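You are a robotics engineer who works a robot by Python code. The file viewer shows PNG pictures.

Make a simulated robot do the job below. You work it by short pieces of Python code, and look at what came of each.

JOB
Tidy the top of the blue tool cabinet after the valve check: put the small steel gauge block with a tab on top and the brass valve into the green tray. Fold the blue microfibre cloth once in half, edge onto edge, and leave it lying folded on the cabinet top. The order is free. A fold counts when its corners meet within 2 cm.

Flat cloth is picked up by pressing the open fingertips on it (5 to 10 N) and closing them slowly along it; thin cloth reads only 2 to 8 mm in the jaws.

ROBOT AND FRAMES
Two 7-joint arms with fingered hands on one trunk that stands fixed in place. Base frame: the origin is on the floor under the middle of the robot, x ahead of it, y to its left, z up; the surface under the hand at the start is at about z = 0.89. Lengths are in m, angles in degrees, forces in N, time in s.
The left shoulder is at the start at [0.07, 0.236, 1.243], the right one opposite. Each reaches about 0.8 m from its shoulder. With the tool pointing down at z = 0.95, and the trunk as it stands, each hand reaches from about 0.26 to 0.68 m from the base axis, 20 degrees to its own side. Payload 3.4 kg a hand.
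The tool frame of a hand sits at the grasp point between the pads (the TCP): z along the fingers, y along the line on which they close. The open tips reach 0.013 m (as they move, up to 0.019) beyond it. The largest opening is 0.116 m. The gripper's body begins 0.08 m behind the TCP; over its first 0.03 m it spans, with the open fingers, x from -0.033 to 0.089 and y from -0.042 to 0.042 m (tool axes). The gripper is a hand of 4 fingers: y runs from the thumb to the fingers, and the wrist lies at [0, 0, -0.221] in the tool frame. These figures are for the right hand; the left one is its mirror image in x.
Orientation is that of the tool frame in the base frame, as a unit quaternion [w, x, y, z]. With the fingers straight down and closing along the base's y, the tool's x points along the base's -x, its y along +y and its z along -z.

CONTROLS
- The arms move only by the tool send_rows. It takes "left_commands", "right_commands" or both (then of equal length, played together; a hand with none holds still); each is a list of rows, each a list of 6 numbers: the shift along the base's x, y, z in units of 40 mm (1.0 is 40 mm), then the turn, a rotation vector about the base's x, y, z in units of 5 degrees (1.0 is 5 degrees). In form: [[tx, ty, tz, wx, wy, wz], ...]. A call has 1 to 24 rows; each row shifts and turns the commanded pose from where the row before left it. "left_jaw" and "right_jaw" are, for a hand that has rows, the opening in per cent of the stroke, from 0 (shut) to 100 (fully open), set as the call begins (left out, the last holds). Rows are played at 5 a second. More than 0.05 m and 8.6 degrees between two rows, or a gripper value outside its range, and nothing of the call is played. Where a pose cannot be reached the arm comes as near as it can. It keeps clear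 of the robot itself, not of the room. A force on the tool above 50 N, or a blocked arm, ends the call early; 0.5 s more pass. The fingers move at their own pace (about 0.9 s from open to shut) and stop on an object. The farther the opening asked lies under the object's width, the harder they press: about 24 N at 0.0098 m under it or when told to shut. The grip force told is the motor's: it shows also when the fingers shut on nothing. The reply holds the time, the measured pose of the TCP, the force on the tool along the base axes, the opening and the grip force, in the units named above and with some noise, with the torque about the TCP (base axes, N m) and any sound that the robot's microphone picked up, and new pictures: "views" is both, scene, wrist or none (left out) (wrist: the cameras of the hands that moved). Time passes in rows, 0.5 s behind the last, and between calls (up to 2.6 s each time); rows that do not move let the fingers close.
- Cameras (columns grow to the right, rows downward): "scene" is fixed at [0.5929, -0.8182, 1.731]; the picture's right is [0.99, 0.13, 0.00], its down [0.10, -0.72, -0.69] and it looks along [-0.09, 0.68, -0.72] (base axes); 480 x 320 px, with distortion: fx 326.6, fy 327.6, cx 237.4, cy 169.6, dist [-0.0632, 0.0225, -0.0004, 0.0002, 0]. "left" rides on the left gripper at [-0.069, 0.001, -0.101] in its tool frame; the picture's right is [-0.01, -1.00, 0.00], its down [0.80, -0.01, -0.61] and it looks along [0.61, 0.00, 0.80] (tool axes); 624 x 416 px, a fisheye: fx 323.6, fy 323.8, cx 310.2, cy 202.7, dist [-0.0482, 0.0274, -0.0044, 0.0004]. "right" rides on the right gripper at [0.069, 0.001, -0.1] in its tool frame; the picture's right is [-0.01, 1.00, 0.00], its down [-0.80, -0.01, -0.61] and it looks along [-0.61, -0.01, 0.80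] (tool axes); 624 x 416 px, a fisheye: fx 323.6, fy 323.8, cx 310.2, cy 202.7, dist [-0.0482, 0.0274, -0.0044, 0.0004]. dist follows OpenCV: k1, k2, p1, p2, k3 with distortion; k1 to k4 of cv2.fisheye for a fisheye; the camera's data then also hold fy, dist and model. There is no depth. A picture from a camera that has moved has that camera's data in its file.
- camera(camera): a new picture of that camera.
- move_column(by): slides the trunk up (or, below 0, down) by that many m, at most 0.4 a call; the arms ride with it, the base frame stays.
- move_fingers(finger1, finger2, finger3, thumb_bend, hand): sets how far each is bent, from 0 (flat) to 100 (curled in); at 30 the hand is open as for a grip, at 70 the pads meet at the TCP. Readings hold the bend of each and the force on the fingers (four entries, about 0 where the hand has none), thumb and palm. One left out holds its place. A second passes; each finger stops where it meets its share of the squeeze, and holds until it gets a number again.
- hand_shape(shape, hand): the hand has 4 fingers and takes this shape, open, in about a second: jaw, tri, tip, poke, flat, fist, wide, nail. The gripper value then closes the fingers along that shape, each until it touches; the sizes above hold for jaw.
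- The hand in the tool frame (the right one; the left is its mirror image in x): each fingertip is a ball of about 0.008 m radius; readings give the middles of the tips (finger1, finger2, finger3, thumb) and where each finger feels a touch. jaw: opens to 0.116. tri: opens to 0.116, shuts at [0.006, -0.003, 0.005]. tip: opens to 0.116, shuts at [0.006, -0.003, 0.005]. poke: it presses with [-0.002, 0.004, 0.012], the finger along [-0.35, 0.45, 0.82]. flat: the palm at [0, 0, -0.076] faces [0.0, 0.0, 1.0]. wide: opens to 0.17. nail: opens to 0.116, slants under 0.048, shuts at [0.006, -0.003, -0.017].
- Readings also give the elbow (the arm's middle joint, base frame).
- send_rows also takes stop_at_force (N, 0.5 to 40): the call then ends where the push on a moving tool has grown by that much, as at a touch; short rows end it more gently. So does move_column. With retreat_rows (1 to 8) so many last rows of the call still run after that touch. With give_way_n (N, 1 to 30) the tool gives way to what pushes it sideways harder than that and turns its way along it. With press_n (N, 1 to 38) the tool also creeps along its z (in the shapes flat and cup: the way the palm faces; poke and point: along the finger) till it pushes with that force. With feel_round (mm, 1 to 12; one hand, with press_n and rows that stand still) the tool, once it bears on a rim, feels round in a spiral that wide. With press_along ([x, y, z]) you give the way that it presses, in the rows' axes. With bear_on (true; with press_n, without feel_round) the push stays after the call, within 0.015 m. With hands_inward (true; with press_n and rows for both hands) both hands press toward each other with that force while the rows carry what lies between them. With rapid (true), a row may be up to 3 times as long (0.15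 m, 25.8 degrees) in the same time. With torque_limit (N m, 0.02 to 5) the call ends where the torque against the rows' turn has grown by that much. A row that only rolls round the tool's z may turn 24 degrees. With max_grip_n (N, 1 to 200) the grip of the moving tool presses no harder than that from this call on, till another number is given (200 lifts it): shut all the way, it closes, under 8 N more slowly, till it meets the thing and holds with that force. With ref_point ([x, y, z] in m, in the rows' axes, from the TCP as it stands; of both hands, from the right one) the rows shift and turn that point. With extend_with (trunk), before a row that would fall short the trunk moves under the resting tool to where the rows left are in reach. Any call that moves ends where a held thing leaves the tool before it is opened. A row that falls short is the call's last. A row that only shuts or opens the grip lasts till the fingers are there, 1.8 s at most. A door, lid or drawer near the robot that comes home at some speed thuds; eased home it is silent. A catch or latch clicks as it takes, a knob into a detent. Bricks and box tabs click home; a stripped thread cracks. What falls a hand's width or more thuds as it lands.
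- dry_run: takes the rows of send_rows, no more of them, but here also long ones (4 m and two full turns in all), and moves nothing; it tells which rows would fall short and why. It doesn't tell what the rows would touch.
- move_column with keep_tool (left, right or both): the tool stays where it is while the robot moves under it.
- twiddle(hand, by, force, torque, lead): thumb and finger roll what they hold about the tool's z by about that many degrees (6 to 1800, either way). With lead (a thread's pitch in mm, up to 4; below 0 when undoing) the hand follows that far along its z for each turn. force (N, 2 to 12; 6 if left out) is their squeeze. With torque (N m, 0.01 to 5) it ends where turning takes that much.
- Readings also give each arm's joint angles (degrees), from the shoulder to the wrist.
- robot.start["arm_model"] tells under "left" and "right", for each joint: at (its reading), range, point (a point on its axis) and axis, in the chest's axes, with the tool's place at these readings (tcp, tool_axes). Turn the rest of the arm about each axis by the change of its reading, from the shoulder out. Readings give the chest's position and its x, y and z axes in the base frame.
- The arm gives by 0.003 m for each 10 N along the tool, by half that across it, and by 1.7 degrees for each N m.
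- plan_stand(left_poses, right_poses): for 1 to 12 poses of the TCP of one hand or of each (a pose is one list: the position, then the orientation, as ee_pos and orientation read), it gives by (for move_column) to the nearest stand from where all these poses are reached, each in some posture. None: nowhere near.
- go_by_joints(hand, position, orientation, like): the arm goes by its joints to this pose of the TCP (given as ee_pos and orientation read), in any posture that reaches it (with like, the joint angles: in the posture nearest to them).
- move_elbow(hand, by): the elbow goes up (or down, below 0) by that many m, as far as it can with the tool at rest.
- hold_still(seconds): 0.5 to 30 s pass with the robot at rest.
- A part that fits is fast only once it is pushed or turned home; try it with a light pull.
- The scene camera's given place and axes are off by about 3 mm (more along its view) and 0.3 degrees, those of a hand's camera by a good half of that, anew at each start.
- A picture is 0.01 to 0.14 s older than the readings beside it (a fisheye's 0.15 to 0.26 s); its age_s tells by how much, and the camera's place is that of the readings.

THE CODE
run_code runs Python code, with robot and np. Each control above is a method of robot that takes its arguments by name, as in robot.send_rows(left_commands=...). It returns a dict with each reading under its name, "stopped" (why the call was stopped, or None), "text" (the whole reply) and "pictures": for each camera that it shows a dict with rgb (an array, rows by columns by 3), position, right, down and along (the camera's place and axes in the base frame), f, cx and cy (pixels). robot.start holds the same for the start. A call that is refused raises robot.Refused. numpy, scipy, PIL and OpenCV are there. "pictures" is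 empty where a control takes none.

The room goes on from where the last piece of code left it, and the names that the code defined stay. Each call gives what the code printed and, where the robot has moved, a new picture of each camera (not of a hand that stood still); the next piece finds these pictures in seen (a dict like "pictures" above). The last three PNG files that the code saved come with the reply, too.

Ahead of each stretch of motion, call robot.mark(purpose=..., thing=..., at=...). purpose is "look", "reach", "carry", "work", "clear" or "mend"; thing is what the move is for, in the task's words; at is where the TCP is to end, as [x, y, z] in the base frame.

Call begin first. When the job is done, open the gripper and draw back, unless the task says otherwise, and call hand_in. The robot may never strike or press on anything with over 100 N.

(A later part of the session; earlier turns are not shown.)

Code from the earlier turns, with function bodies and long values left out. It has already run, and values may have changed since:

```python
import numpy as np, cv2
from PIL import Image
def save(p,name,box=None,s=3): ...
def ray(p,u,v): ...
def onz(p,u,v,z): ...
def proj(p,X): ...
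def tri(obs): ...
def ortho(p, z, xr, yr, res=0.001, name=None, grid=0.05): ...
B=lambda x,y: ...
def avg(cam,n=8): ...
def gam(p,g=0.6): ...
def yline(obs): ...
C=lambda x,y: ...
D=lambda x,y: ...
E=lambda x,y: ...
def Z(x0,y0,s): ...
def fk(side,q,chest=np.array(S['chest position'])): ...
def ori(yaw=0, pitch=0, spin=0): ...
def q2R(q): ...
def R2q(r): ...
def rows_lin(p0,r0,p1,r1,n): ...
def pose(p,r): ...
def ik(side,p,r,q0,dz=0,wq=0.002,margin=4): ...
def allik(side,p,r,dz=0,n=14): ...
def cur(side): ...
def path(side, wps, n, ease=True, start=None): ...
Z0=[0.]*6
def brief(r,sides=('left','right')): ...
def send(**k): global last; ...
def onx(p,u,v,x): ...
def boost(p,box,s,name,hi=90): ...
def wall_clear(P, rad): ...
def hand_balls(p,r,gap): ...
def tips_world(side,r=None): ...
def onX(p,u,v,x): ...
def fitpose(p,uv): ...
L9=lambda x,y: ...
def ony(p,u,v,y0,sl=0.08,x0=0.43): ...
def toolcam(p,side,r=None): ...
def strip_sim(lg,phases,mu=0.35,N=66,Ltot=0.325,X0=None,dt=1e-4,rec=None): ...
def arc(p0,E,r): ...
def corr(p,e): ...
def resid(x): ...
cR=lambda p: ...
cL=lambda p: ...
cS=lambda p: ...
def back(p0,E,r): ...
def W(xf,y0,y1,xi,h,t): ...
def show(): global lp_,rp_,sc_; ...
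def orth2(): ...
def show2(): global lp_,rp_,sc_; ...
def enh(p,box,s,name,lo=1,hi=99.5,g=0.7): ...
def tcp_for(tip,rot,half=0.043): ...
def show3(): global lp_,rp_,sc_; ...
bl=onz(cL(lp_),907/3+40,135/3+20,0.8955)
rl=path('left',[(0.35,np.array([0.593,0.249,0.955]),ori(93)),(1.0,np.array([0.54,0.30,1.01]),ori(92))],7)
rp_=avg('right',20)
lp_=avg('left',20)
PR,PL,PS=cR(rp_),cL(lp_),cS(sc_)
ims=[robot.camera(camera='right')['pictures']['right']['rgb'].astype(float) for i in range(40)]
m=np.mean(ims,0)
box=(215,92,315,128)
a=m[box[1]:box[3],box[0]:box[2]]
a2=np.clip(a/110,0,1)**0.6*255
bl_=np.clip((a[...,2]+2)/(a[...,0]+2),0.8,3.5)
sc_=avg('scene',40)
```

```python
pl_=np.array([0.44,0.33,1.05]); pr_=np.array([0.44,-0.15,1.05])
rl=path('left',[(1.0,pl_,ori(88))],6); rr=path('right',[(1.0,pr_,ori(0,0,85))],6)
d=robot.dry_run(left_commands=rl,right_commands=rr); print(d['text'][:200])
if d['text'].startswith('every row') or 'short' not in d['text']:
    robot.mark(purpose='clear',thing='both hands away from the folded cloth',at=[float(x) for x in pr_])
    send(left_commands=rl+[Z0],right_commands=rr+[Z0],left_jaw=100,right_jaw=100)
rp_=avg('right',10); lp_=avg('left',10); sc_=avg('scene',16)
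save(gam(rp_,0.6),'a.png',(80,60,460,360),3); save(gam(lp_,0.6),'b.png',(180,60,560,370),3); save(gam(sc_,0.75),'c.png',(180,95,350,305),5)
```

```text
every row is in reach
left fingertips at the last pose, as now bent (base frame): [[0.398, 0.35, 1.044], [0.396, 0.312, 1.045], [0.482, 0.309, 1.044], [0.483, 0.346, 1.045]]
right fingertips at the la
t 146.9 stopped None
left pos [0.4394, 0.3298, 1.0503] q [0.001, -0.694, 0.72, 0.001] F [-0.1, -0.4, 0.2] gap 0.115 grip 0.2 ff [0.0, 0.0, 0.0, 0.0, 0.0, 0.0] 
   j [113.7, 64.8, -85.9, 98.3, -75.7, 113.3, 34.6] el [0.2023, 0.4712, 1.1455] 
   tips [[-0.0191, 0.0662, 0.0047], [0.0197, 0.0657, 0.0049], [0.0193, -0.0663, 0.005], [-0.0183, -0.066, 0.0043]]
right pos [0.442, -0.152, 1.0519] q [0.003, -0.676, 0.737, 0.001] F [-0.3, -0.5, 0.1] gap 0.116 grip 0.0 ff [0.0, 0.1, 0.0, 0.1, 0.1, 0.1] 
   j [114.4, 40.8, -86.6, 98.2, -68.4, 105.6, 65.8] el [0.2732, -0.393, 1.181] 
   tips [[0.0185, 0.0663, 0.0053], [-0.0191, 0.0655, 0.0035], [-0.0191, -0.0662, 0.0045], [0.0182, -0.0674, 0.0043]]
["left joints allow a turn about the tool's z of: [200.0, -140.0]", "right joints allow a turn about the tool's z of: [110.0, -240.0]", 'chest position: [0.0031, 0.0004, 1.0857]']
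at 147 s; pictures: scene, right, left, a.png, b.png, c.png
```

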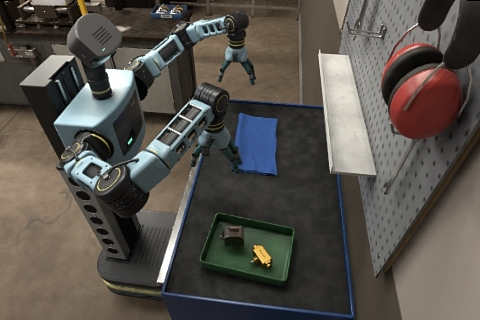

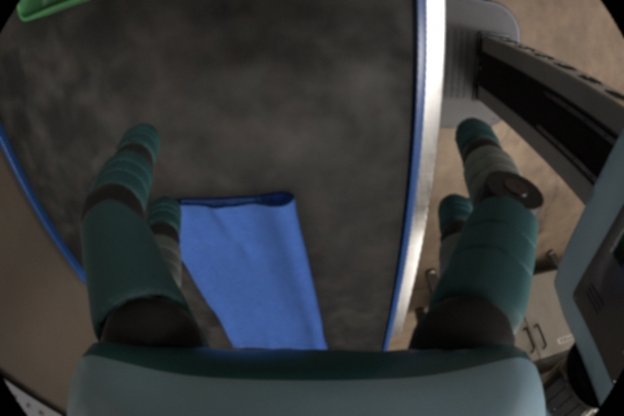

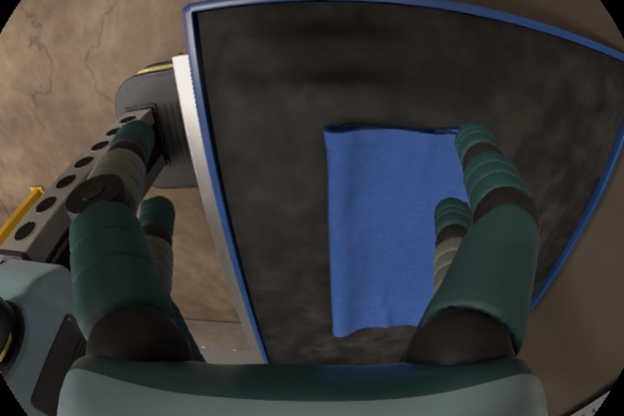

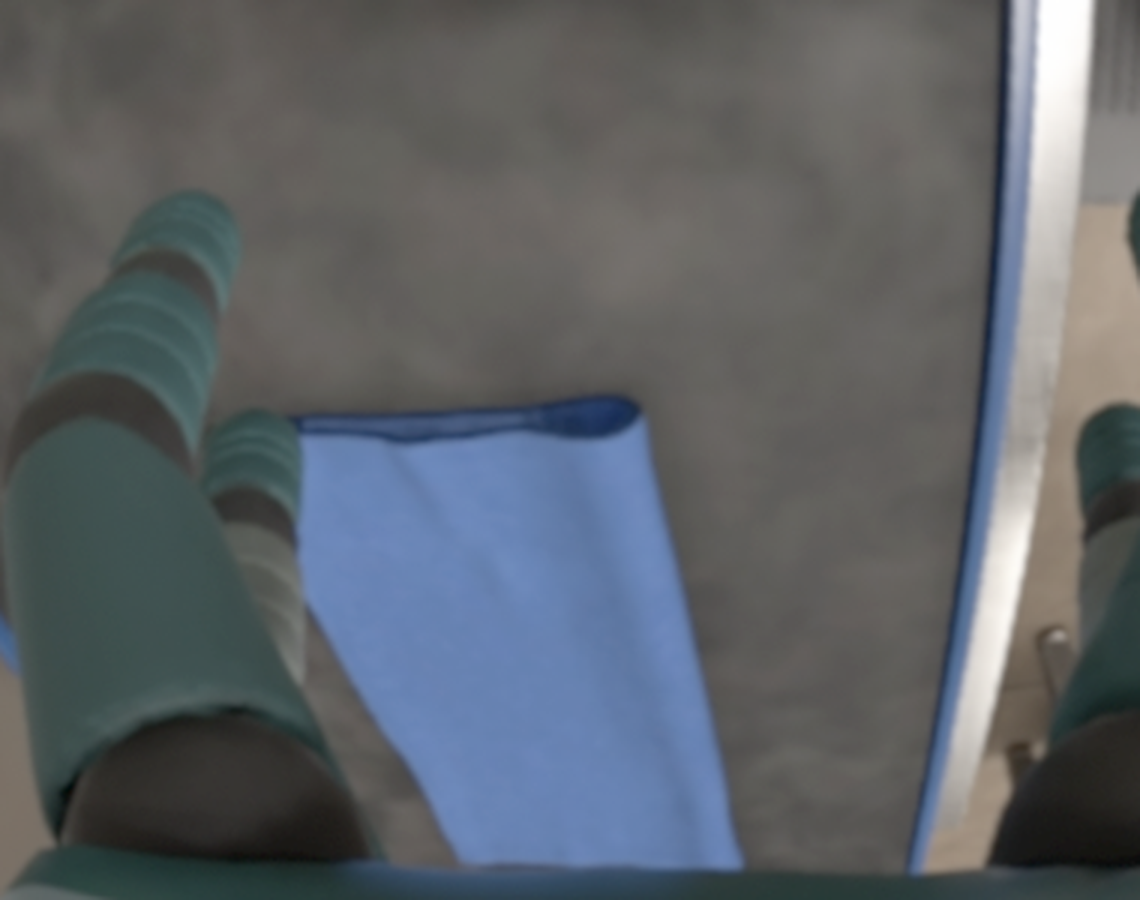

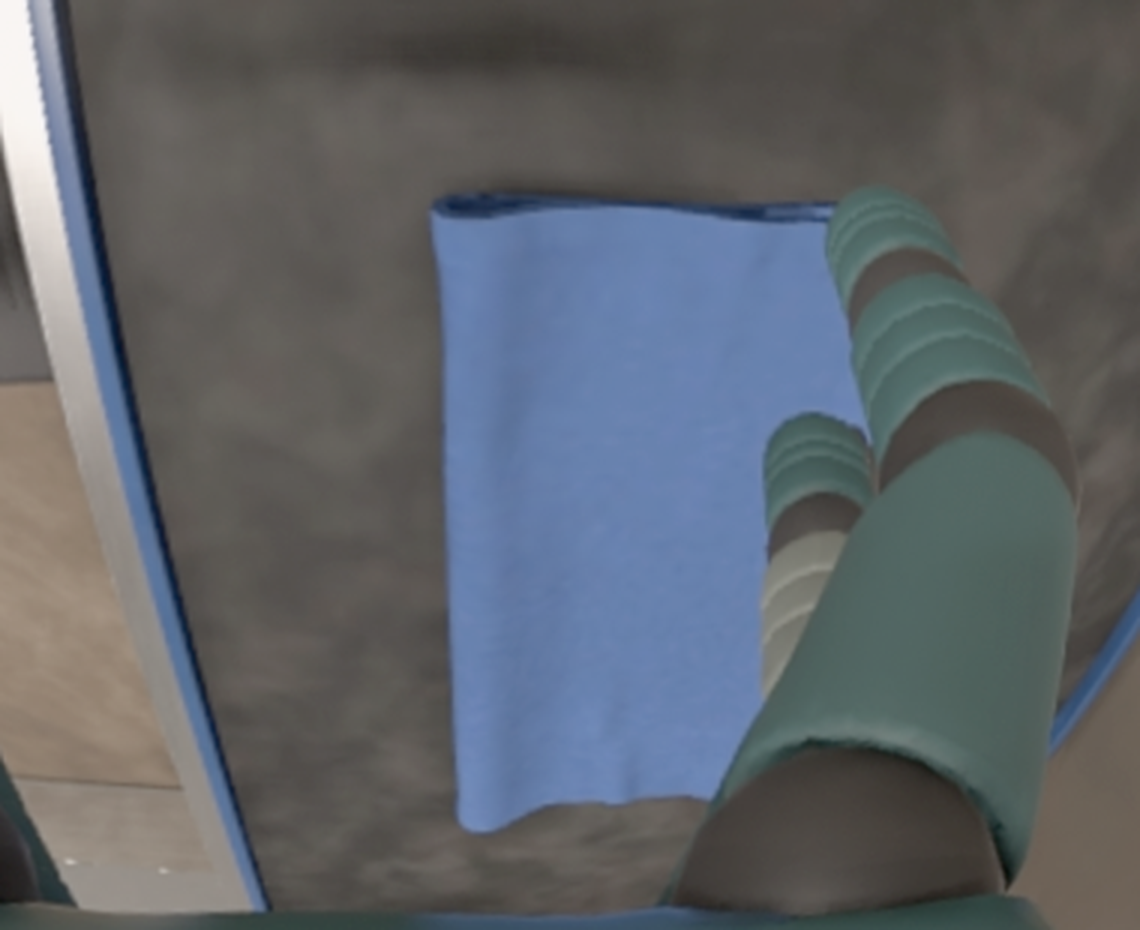

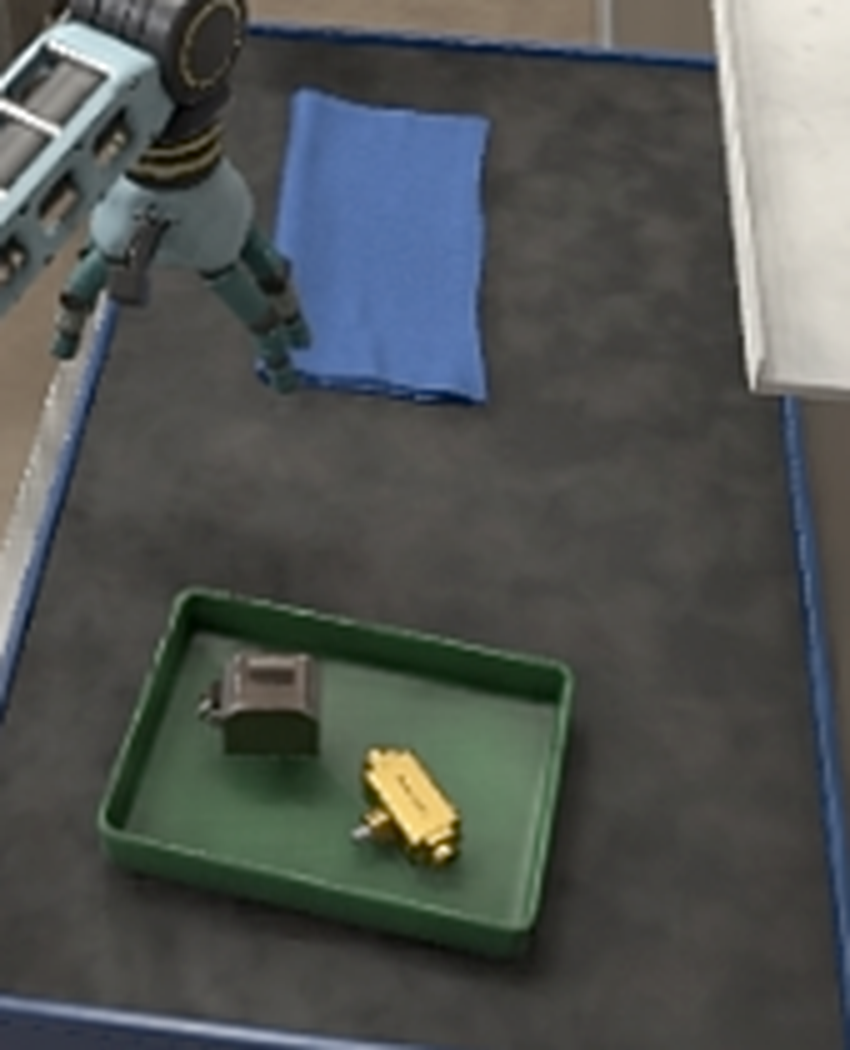

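Request:
hand_in()

```text
Handed in.
```

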